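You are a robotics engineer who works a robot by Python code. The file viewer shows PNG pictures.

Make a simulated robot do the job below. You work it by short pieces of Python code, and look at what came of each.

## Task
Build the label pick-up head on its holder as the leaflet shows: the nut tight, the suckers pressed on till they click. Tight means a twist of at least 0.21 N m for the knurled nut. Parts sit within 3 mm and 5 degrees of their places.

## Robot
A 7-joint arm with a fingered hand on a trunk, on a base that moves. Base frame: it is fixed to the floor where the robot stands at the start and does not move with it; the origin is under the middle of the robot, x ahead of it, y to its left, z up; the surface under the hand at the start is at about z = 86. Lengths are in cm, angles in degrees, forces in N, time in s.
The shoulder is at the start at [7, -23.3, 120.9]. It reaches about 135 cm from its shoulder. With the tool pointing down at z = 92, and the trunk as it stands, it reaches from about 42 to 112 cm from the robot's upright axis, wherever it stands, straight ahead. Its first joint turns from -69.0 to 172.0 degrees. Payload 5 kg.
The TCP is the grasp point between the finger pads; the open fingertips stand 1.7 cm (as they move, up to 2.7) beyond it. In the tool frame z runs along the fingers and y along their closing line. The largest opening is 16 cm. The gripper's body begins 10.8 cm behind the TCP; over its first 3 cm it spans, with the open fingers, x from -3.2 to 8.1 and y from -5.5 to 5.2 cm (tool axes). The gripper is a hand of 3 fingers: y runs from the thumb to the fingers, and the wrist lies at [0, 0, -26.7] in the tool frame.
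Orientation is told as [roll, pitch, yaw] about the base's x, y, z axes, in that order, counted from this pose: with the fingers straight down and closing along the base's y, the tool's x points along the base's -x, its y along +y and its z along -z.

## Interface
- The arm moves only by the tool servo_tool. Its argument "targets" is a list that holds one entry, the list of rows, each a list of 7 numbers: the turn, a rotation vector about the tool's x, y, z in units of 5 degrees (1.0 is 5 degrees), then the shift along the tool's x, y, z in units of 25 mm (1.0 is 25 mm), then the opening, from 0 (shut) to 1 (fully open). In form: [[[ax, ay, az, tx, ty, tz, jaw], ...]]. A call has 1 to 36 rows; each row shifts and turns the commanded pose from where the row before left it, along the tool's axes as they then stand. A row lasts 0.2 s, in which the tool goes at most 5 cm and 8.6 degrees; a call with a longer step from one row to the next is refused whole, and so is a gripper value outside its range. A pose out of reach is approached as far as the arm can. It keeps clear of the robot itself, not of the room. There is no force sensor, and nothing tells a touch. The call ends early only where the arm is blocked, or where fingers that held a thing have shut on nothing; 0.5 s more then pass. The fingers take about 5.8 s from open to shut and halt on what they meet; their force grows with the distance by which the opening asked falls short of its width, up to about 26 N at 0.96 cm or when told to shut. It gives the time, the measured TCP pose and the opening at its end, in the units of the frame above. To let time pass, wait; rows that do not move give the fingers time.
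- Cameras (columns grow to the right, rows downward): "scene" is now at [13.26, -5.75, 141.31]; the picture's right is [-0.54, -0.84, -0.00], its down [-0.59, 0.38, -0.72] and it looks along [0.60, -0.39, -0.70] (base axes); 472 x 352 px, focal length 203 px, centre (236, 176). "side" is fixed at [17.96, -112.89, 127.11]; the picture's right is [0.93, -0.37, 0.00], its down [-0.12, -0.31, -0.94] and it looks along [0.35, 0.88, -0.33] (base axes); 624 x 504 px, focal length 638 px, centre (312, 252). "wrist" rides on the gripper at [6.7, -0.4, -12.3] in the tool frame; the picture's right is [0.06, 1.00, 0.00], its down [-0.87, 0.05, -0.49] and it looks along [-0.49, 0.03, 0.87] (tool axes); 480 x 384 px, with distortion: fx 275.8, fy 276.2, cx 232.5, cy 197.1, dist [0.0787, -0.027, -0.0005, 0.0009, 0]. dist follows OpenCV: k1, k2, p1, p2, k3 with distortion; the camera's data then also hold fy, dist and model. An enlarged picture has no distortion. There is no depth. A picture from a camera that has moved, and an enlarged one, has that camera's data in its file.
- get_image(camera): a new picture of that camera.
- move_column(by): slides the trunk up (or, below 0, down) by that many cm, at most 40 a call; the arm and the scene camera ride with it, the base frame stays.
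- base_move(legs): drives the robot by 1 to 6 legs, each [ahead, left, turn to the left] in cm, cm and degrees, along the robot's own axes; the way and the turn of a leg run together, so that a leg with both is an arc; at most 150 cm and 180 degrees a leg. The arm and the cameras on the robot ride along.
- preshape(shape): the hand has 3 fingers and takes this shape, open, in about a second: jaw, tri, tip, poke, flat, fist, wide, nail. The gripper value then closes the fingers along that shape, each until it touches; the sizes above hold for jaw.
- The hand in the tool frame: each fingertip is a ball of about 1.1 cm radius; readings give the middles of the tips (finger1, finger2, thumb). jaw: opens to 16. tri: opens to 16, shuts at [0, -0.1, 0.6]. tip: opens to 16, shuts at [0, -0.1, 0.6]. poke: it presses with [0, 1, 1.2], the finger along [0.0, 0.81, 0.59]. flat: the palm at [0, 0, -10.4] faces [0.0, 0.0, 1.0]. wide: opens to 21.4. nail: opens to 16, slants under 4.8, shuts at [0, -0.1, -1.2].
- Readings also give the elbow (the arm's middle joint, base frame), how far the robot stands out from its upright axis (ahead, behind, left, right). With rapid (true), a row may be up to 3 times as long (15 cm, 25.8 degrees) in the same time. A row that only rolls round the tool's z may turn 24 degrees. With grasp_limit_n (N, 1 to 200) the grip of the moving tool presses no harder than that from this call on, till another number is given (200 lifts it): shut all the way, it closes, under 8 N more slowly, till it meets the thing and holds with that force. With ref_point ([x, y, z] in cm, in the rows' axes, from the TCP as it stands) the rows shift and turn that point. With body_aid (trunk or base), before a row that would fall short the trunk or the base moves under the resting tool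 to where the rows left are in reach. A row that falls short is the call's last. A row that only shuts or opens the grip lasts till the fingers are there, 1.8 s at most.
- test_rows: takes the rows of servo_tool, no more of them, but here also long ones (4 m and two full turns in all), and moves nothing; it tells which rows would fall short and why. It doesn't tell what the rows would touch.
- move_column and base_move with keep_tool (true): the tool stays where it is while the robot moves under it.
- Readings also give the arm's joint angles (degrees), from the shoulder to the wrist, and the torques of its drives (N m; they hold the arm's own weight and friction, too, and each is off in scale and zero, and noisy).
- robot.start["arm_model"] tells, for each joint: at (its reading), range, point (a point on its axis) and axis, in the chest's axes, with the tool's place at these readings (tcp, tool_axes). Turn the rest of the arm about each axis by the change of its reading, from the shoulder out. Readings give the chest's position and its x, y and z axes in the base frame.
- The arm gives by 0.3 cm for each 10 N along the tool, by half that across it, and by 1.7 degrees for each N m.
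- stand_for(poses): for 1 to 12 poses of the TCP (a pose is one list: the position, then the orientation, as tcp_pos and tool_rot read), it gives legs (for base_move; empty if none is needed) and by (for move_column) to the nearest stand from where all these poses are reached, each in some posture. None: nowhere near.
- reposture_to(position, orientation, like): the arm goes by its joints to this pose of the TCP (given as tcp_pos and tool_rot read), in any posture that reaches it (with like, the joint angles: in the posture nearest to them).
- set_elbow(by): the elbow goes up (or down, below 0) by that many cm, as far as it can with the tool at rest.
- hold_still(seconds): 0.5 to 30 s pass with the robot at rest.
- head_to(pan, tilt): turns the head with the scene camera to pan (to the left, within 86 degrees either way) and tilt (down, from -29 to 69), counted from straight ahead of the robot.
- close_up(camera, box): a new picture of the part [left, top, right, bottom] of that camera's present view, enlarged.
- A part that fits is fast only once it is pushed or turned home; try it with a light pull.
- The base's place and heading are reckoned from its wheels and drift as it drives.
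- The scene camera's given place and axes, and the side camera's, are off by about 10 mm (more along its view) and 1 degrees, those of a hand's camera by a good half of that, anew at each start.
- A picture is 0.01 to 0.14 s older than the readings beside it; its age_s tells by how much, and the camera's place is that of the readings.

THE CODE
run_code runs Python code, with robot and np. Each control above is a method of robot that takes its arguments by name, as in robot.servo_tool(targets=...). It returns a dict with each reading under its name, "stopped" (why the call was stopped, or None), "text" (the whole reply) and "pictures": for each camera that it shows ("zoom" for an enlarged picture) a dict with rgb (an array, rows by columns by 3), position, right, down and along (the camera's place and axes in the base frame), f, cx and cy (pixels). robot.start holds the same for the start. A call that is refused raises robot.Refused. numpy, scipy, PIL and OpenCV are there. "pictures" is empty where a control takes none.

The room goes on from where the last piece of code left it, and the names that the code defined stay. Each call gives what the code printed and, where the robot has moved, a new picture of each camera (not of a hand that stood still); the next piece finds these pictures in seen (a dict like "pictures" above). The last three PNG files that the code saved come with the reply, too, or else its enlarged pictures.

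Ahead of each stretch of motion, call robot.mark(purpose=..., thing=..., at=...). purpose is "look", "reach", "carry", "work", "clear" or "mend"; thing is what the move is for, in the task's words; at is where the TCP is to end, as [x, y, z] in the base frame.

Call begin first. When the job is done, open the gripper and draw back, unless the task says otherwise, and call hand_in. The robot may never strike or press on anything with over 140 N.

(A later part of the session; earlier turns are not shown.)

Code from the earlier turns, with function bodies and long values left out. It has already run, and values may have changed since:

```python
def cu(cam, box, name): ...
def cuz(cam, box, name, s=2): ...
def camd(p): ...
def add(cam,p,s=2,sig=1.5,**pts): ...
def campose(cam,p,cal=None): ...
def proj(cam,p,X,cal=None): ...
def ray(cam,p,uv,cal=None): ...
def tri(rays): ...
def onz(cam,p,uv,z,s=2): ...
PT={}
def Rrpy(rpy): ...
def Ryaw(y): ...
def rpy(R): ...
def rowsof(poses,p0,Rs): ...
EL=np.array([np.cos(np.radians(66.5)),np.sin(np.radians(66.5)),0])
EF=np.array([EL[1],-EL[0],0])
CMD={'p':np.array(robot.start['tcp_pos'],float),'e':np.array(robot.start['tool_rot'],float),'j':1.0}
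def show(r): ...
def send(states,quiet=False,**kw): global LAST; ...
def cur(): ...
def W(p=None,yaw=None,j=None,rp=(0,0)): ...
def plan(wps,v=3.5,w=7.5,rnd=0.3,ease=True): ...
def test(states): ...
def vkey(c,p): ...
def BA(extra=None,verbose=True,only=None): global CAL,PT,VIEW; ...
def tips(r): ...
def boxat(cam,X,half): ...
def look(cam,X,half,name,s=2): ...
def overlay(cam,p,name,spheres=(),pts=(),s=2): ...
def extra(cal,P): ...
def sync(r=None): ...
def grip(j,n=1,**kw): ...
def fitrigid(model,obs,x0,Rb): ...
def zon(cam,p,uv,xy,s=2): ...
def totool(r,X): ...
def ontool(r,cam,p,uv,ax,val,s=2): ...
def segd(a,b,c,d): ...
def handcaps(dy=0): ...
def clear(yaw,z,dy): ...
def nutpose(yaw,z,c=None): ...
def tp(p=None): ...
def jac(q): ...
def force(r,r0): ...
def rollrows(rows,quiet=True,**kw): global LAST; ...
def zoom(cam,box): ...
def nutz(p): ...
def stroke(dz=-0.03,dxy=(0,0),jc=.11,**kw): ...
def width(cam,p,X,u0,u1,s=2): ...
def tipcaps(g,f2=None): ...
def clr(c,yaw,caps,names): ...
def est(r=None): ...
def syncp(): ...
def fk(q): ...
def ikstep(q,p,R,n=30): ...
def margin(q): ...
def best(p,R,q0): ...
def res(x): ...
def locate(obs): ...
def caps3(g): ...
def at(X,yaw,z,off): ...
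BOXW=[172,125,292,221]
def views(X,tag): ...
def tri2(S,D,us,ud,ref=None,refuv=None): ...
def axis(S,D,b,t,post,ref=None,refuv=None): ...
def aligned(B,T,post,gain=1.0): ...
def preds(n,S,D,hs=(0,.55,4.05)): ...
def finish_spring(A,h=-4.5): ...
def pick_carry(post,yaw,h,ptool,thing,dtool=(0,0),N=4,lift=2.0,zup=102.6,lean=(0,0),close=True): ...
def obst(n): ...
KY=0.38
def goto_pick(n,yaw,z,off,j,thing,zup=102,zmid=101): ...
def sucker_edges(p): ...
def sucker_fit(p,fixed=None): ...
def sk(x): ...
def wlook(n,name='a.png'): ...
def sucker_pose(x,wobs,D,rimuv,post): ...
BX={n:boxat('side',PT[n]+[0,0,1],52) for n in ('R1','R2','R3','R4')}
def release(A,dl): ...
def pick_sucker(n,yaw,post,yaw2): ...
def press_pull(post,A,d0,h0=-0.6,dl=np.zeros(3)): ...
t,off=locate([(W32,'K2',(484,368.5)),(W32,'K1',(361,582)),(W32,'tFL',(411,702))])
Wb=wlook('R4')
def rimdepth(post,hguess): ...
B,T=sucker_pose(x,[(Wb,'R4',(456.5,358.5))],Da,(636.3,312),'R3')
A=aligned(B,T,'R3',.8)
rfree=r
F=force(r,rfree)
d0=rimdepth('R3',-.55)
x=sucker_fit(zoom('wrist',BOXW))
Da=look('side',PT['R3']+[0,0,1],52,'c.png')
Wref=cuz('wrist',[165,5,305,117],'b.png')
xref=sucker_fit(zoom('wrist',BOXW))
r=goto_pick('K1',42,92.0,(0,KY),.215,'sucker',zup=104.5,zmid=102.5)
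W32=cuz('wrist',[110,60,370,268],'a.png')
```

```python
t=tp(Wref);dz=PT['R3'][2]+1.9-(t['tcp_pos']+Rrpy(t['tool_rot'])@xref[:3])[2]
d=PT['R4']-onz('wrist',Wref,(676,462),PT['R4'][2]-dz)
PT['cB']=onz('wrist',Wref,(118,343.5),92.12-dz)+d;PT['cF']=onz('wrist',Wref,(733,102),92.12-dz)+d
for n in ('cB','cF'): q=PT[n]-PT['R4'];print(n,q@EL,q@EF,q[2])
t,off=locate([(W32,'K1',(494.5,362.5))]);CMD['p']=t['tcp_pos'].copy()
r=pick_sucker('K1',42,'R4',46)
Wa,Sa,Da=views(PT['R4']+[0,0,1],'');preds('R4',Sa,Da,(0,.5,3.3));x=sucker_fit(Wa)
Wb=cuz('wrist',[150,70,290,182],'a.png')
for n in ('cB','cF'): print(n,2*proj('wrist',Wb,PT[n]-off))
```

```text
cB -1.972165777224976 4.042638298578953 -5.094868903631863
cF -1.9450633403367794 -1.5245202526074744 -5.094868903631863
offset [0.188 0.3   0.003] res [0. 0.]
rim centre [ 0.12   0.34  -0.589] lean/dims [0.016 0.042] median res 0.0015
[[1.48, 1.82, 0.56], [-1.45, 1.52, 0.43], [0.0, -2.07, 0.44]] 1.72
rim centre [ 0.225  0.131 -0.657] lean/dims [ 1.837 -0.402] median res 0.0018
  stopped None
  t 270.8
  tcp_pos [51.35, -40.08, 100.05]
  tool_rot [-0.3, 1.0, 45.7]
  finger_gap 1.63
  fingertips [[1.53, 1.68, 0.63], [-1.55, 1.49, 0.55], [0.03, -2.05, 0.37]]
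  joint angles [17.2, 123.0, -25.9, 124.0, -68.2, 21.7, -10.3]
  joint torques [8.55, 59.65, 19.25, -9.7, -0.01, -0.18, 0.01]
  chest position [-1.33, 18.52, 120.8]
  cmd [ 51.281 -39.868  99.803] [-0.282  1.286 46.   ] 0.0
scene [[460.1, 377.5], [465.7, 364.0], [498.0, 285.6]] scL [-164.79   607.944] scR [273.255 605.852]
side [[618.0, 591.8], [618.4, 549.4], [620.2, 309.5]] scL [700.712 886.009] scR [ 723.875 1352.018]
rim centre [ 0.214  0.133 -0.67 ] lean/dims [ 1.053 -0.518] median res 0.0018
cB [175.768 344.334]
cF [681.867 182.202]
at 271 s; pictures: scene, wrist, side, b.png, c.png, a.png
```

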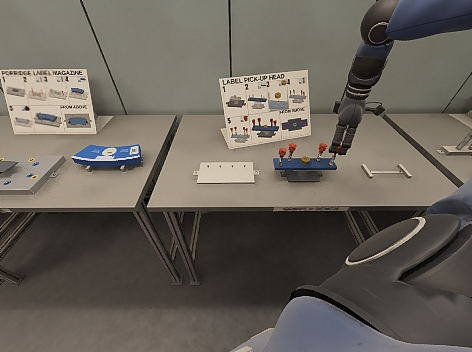

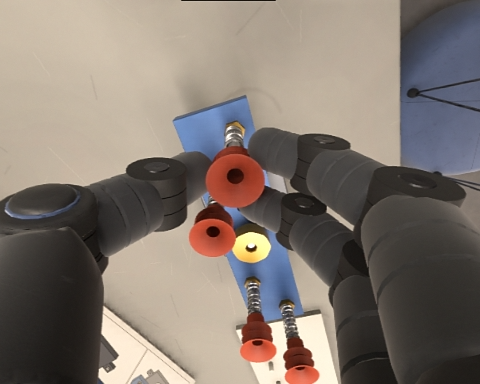

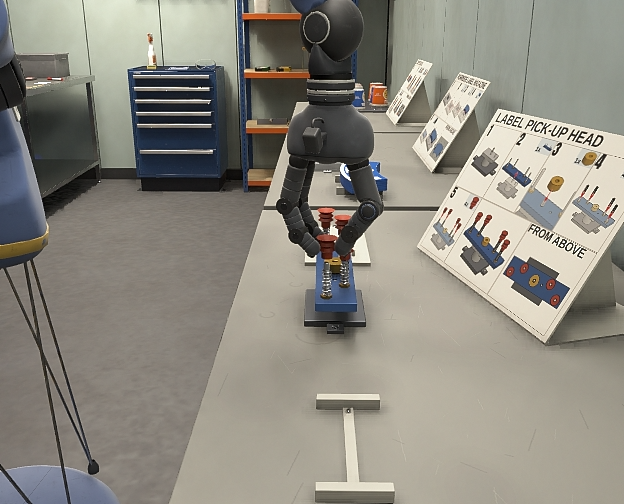

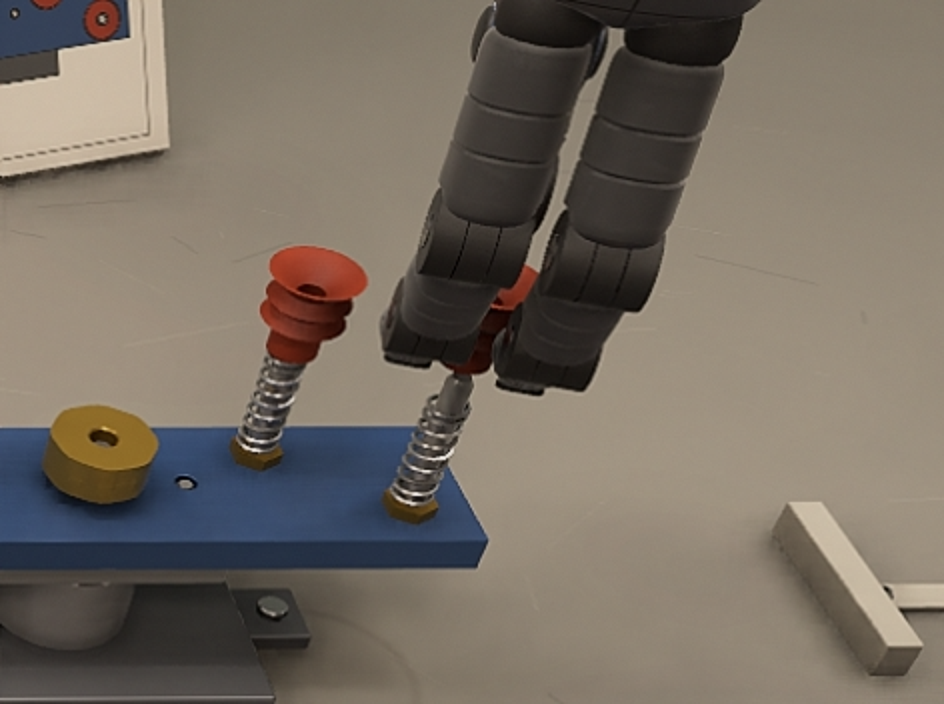

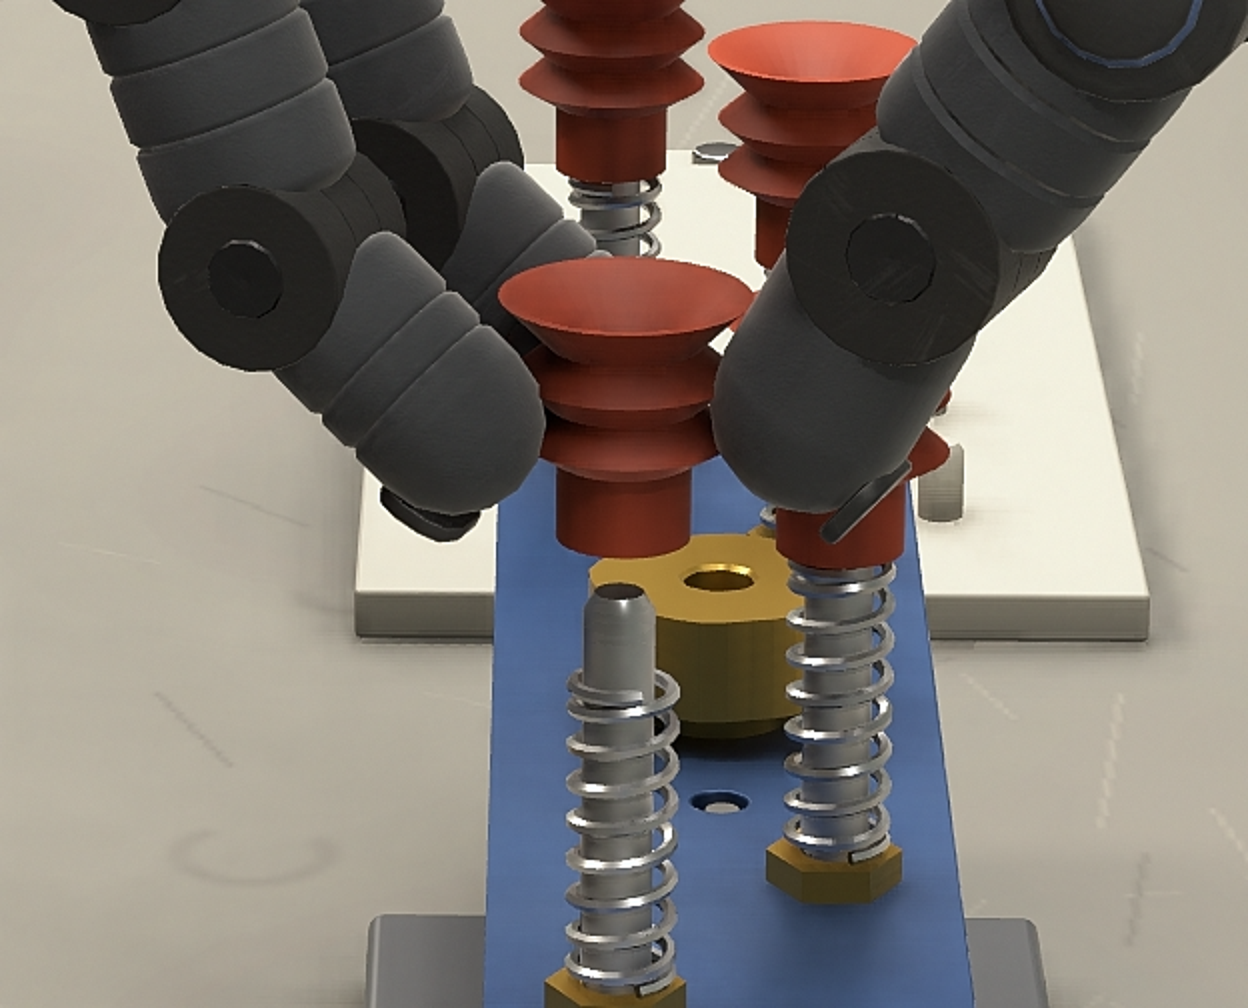

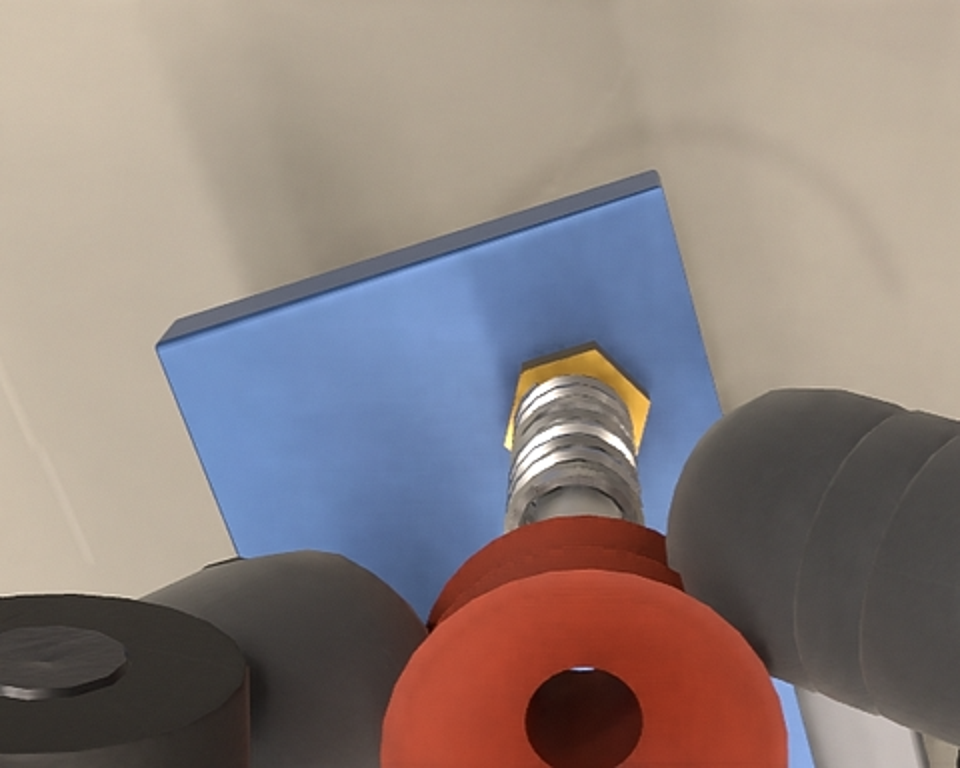

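```python
B,T=sucker_pose(x,[(Wb,'cB',(156,347)),(Wb,'cF',(662,185))],Da,(625.5,297),'R4')
A=aligned(B,T,'R4',.8);rfree=r
robot.mark(purpose='work',thing='sucker',at=list(map(float,A(-.9)[:3])))
r=send([A(0.45),A(0.25),A(0.08),A(-0.1),A(-0.35),A(-0.6)],quiet=True)
F=force(r,rfree);d0=rimdepth('R4',-.55);print('depth',d0,'F',F,r['stopped']);x=sucker_fit(zoom('wrist',BOXW))
Da=look('side',PT['R4']+[0,0,1],52,'c.png')
```

```text
off [ 0.035  0.419 -0.077] res [ 0.   0.   0.2 -0.1 -0.1  0. ]
bottom EL 0.19 EF 0.05 z 0.58 side px [622.565 536.613]
rim EL 0.19 EF 0.06 z 3.38 side px [625.441 297.   ]
new rpy [-0.461  1.264 45.996]
depth -0.5 F [ 2.258 -0.892  0.97 ] None
rim centre [ 0.215  0.122 -0.678] lean/dims [ 1.619 -0.106] median res 0.0017
at 272 s; pictures: scene, wrist, side, c.png
```

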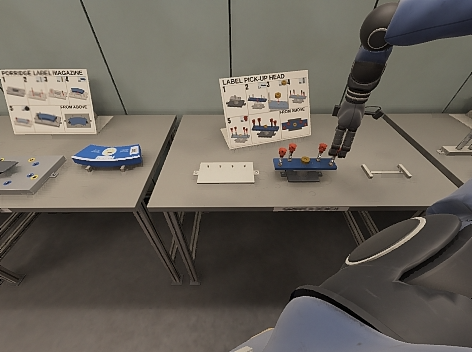

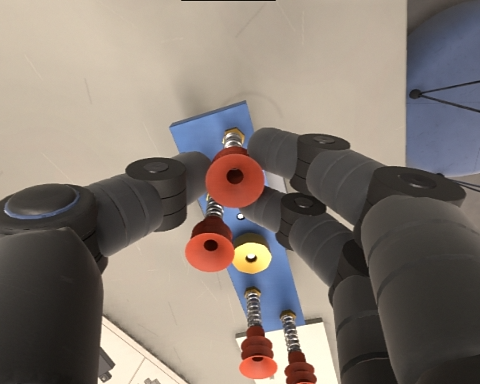

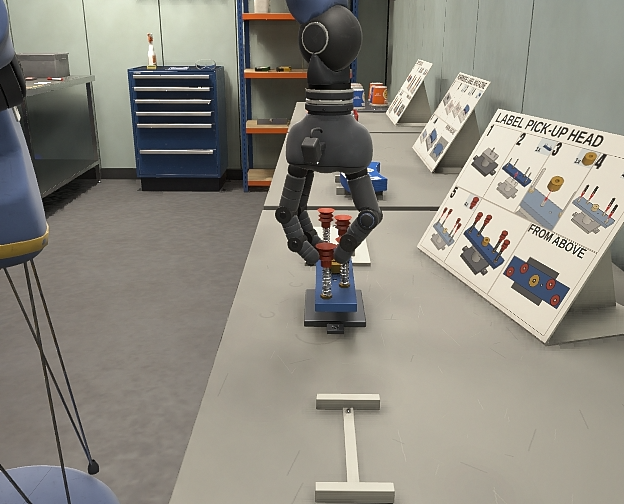

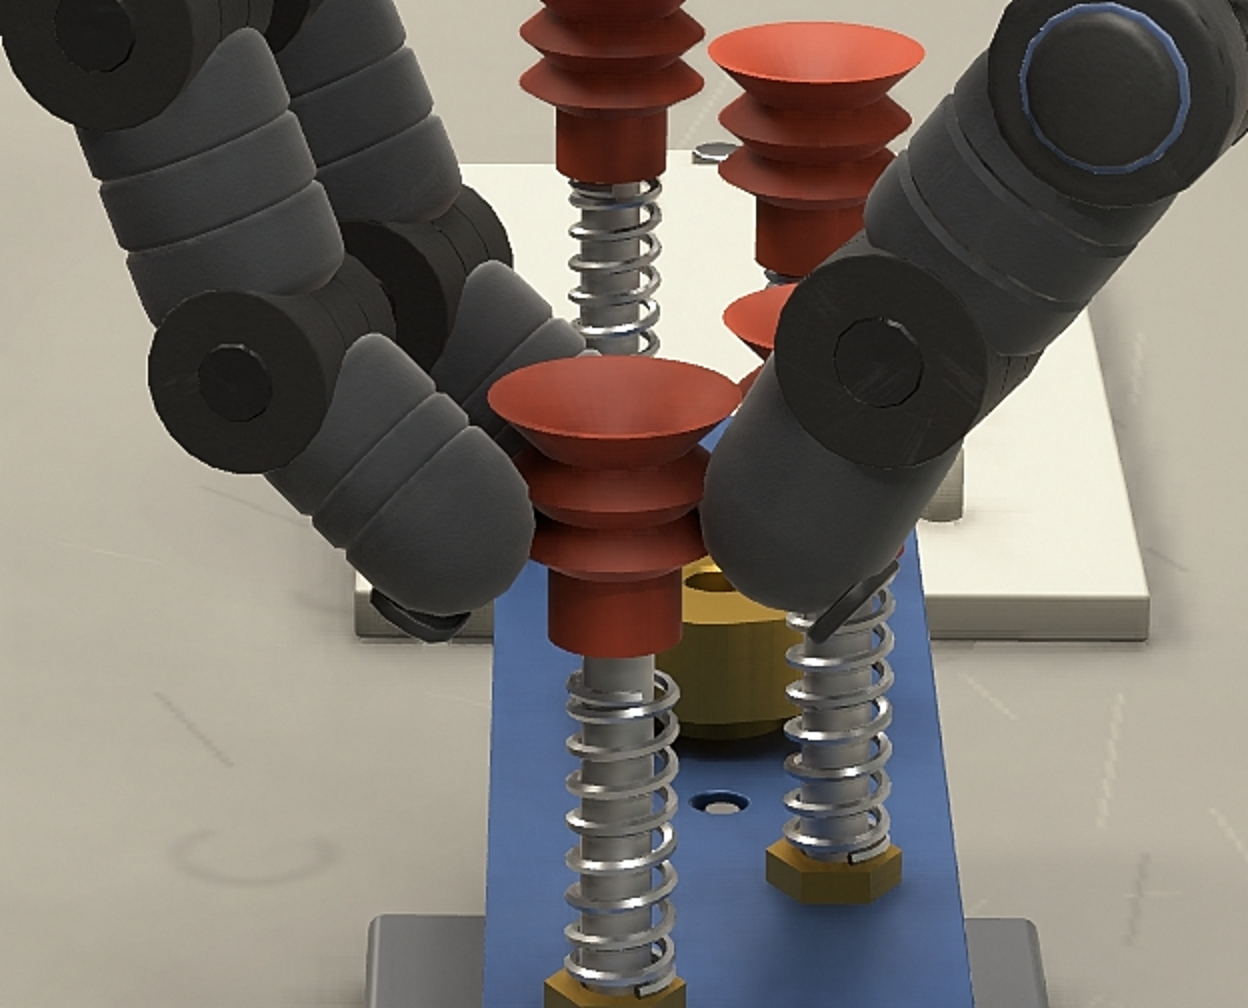

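```python
r=press_pull('R4',A,-0.5,dl=0.05*EF)
```

```text
press depth -0.897 F [ 1.447 -0.923 18.786] None
rim centre [ 0.22   0.102 -0.812] lean/dims [ 1.107 -0.616] median res 0.0018
pull depth -0.895 F [ 2.28  -3.958 -7.794] None
rim centre [ 0.22   0.103 -0.701] lean/dims [ 1.104 -0.399] median res 0.0014
at 275 s; pictures: scene, wrist, side, b.png, c.png
```

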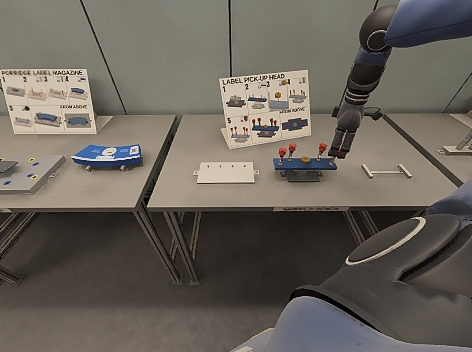

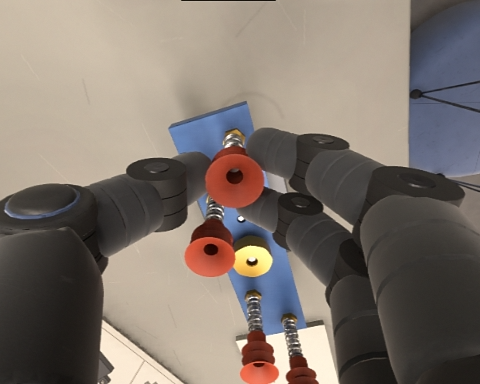

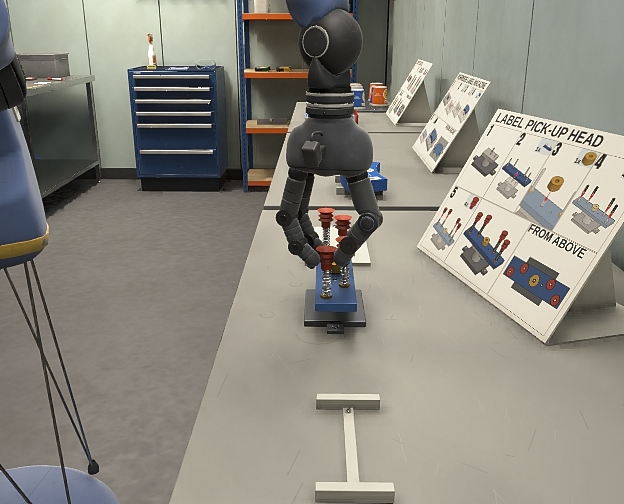

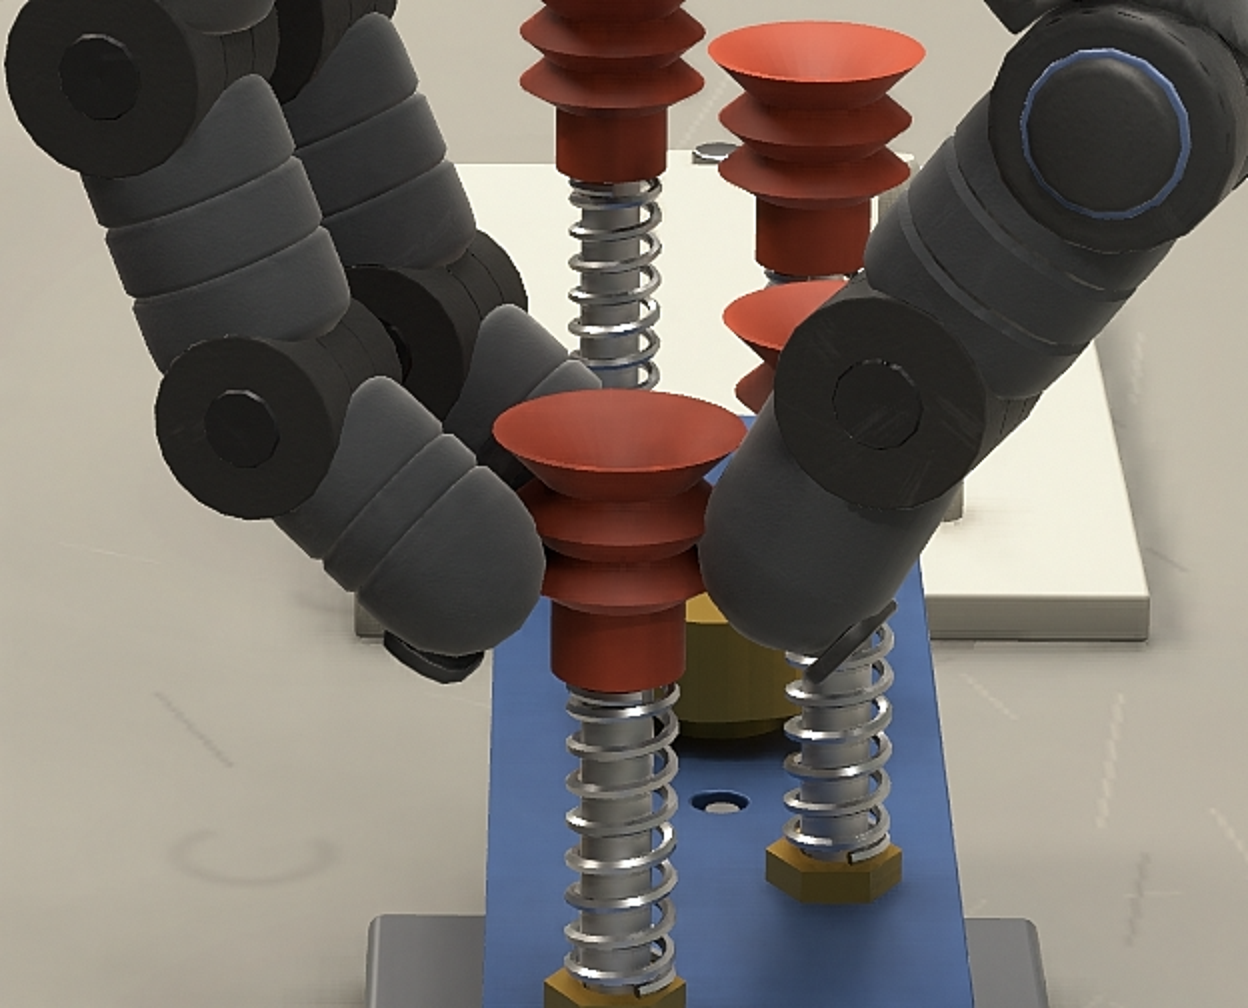

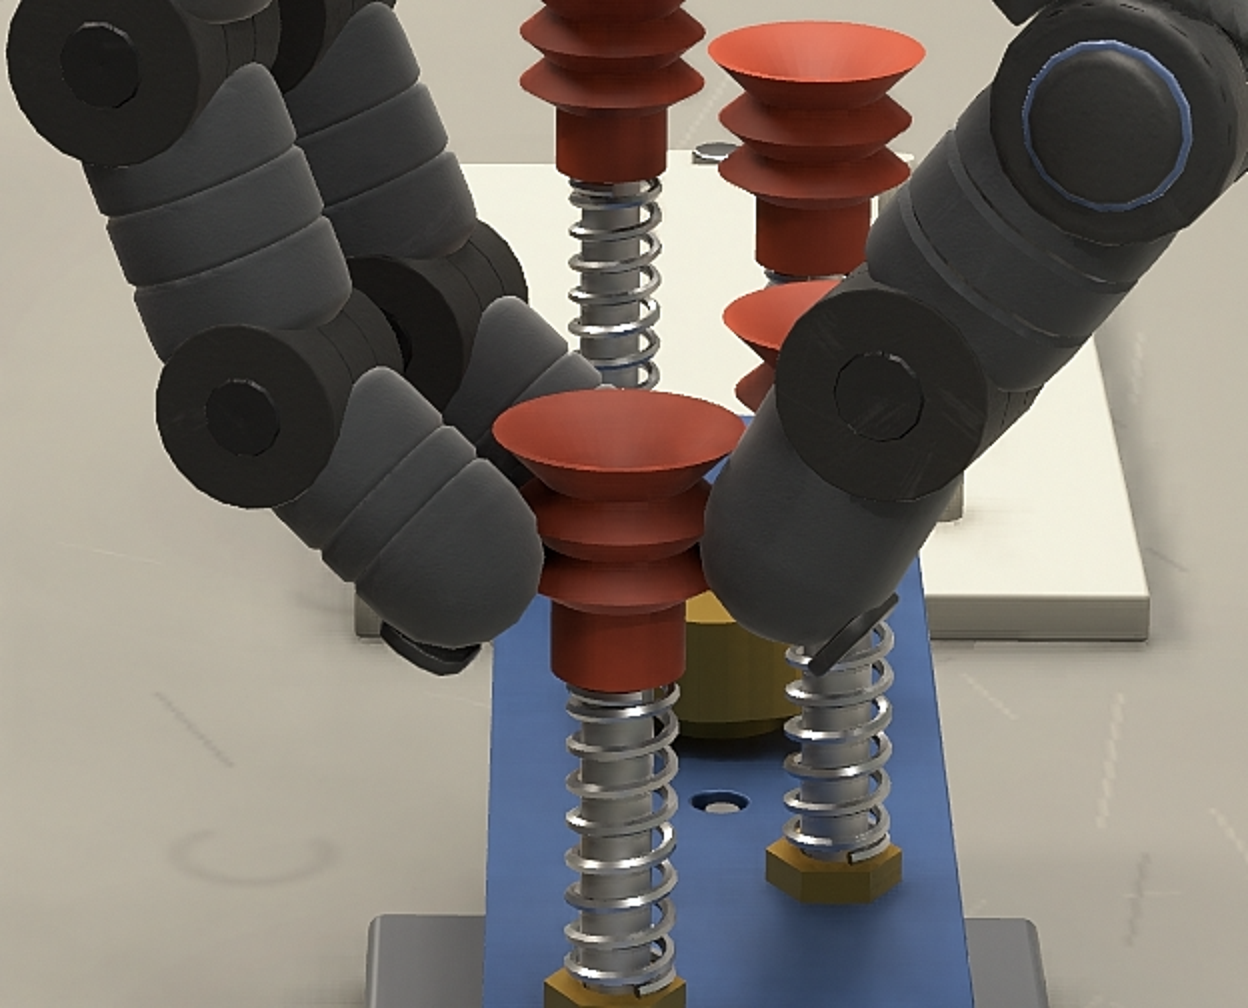

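```python
release(A,0)
a=cur(); up=a.copy(); up[2]=106; up[6]=0.27
robot.mark(purpose='clear',thing='label pick-up head',at=[49,-44,114])
r=send(plan([up,W([49,-44,114],46,0.6)],v=2.4,rnd=.3))
print([rimdepth(n,-.9) for n in ('R1','R2','R3','R4')])
look('scene',PT['stud']+[0,0,2],39,'a.png'); cuz('side',[270,200,400,305],'b.png')
```

```text
stopped None
  t 280.0
  tcp_pos [48.97, -44.11, 114.23]
  tool_rot [-0.2, 0.0, 45.9]
  finger_gap 9.47
  fingertips [[1.45, 5.77, 0.73], [-1.39, 5.77, 0.65], [0.06, -5.96, 0.47]]
  joint angles [23.0, 133.2, -24.9, 117.6, -73.4, 35.7, -21.3]
  joint torques [4.85, 54.74, 18.47, -13.94, -0.22, 0.04, -0.07]
  chest position [-1.33, 18.6, 120.75]
  cmd [ 49. -44. 114.] [ 0.  0. 46.] 0.6
[-0.873, -0.883, -0.899, -0.882]
at 280 s; pictures: scene, wrist, side, a.png, b.png
```

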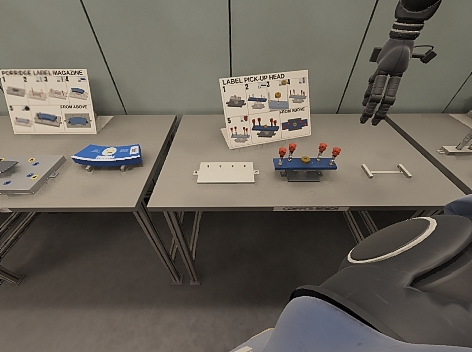

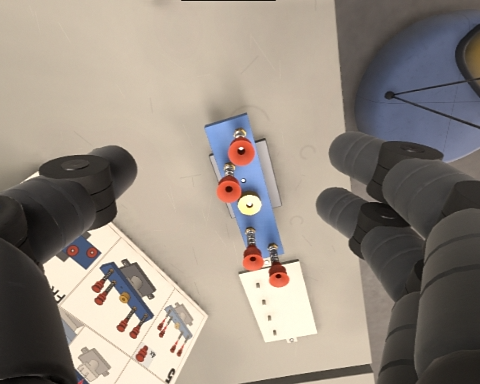

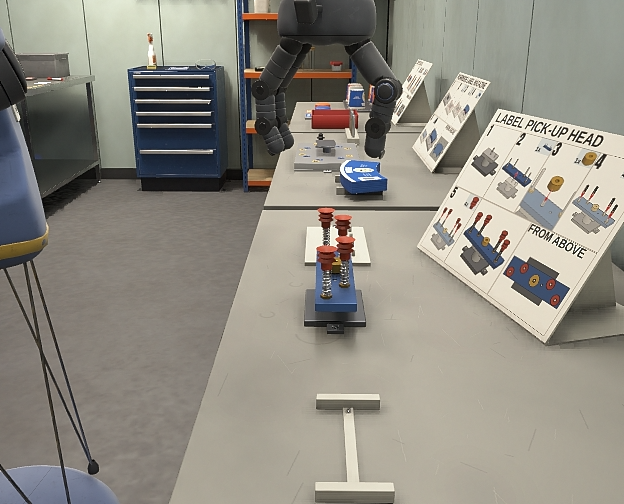

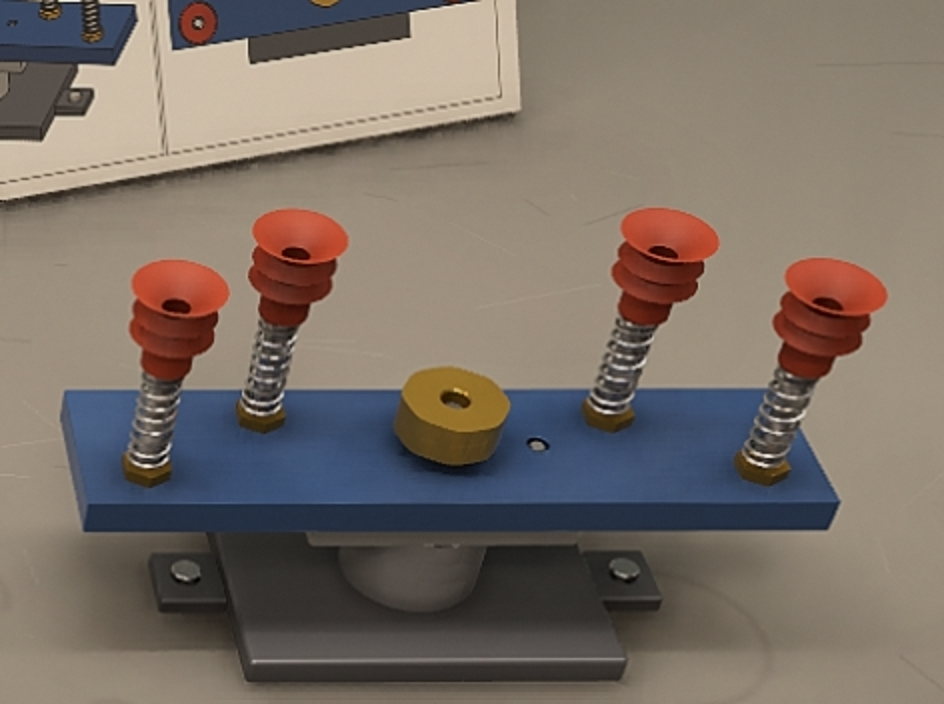

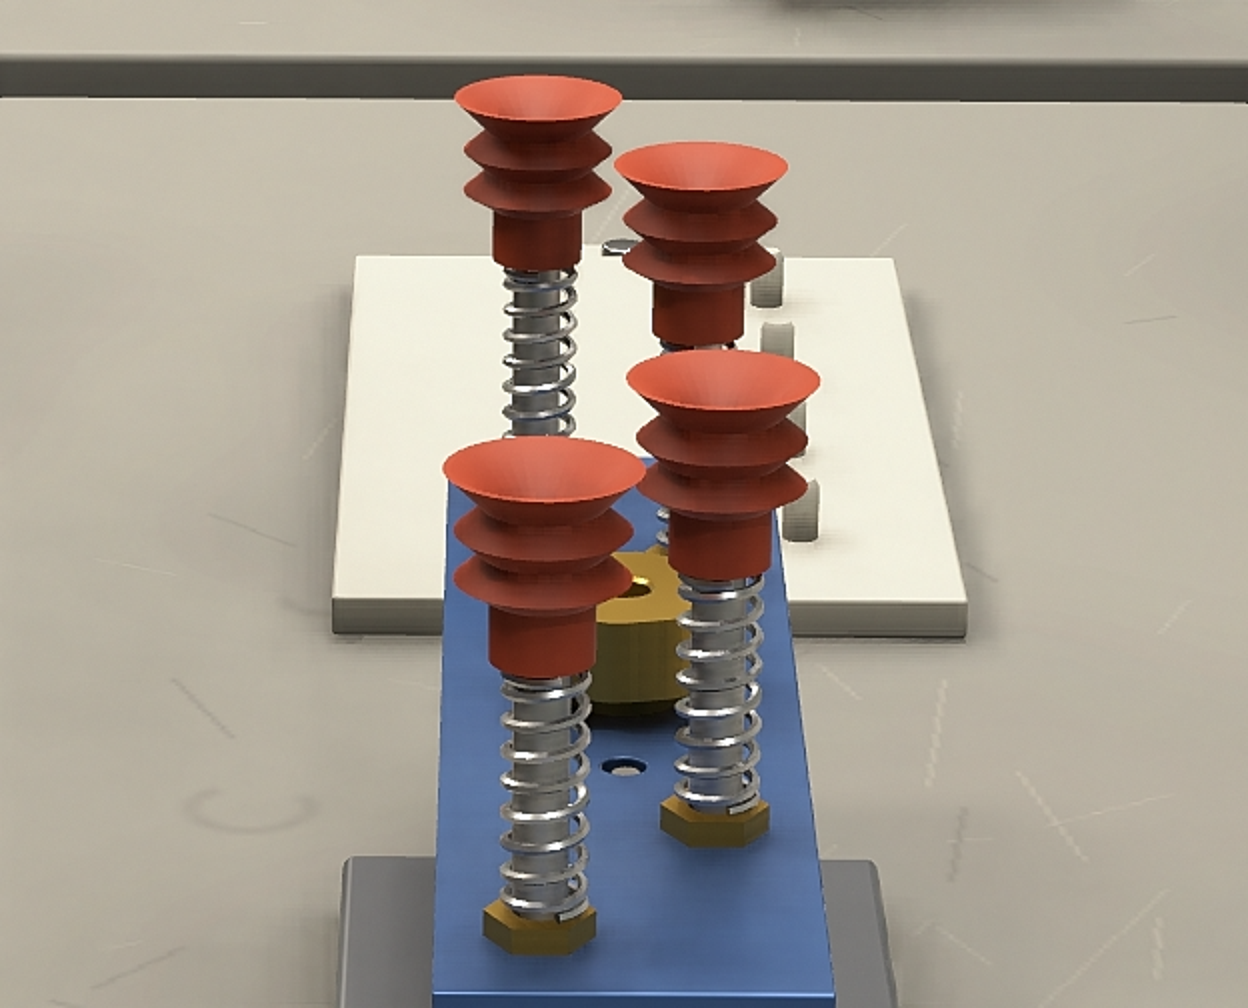

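```python
cuz('scene',[212,62,322,152],'a.png'); cuz('wrist',[180,100,320,300],'b.png'); cuz('side',[410,100,624,350],'c.png')
```

```text
at 280 s; pictures: a.png, b.png, c.png
```

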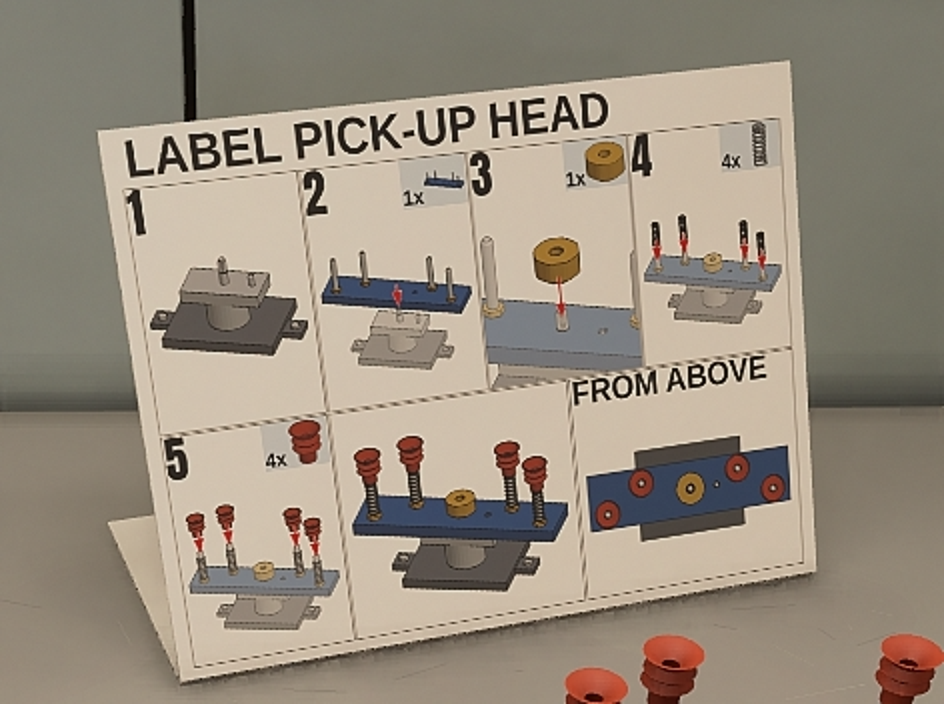

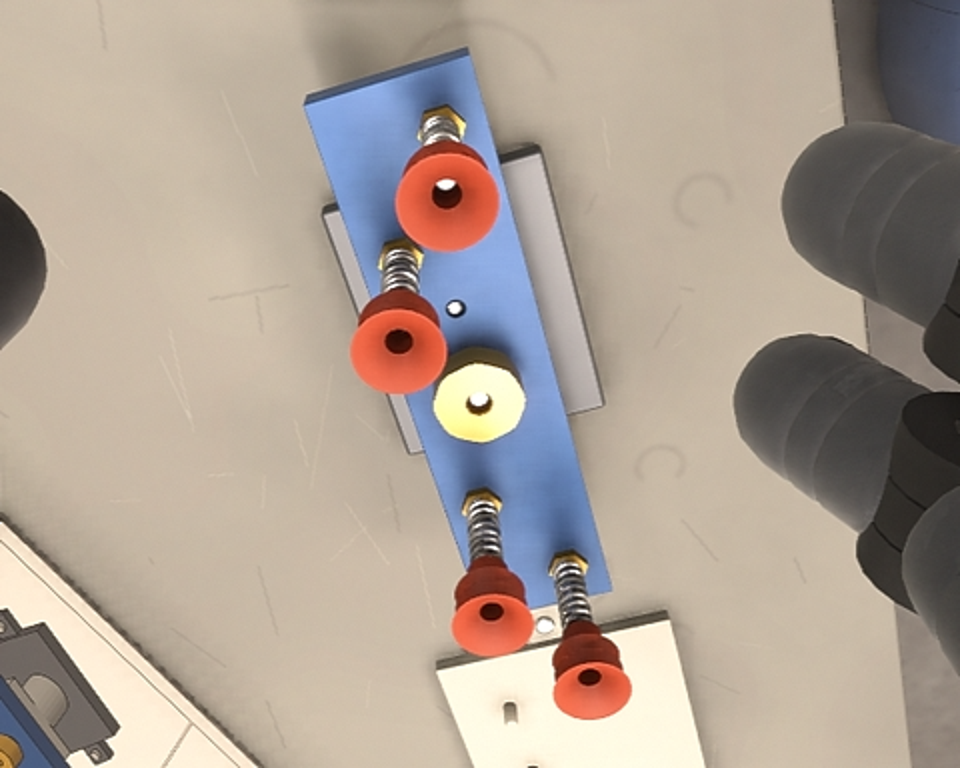

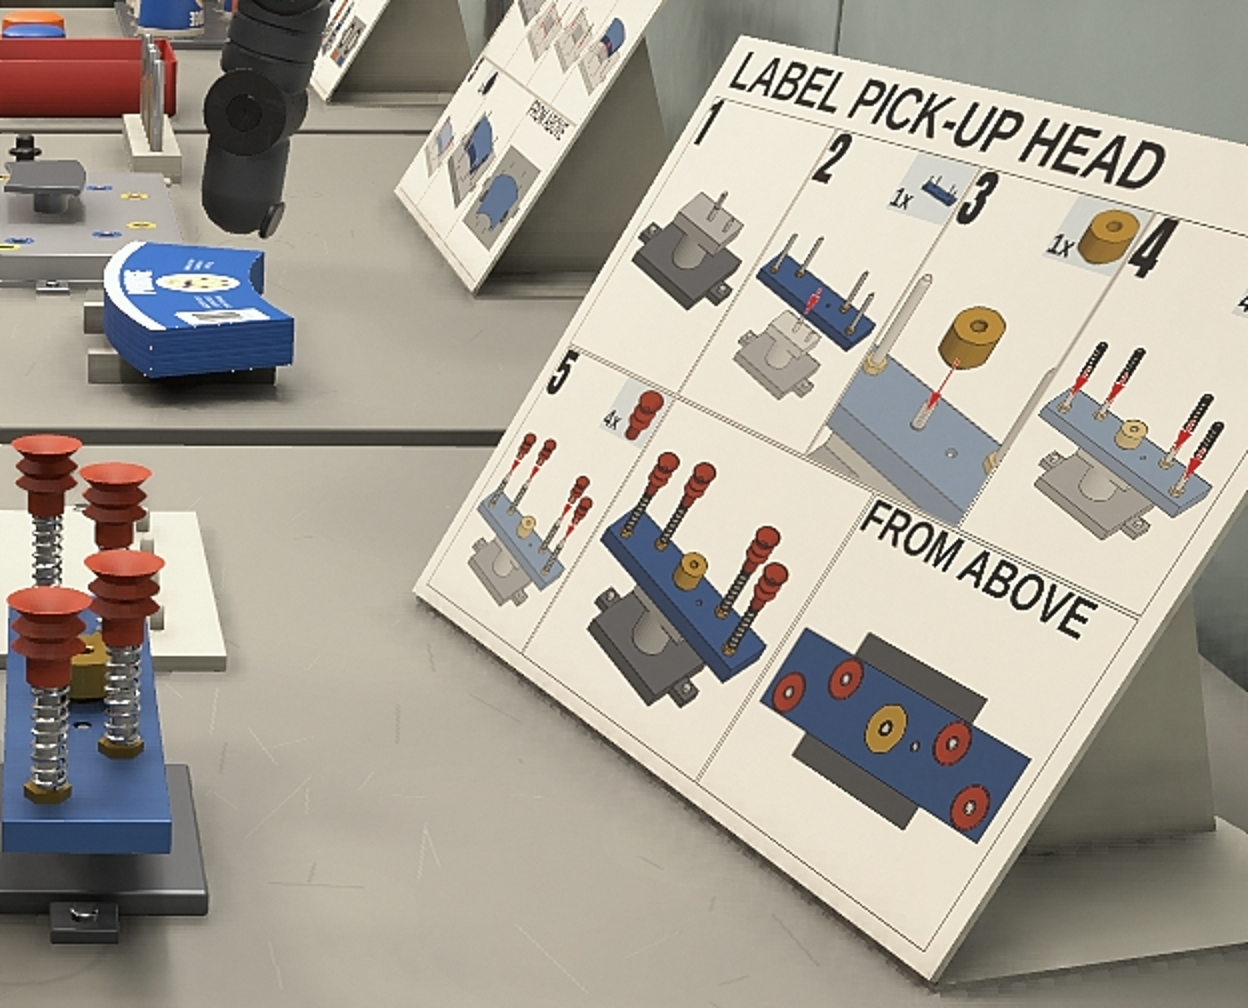

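Request:
hand_in()

```text
Handed in.
```

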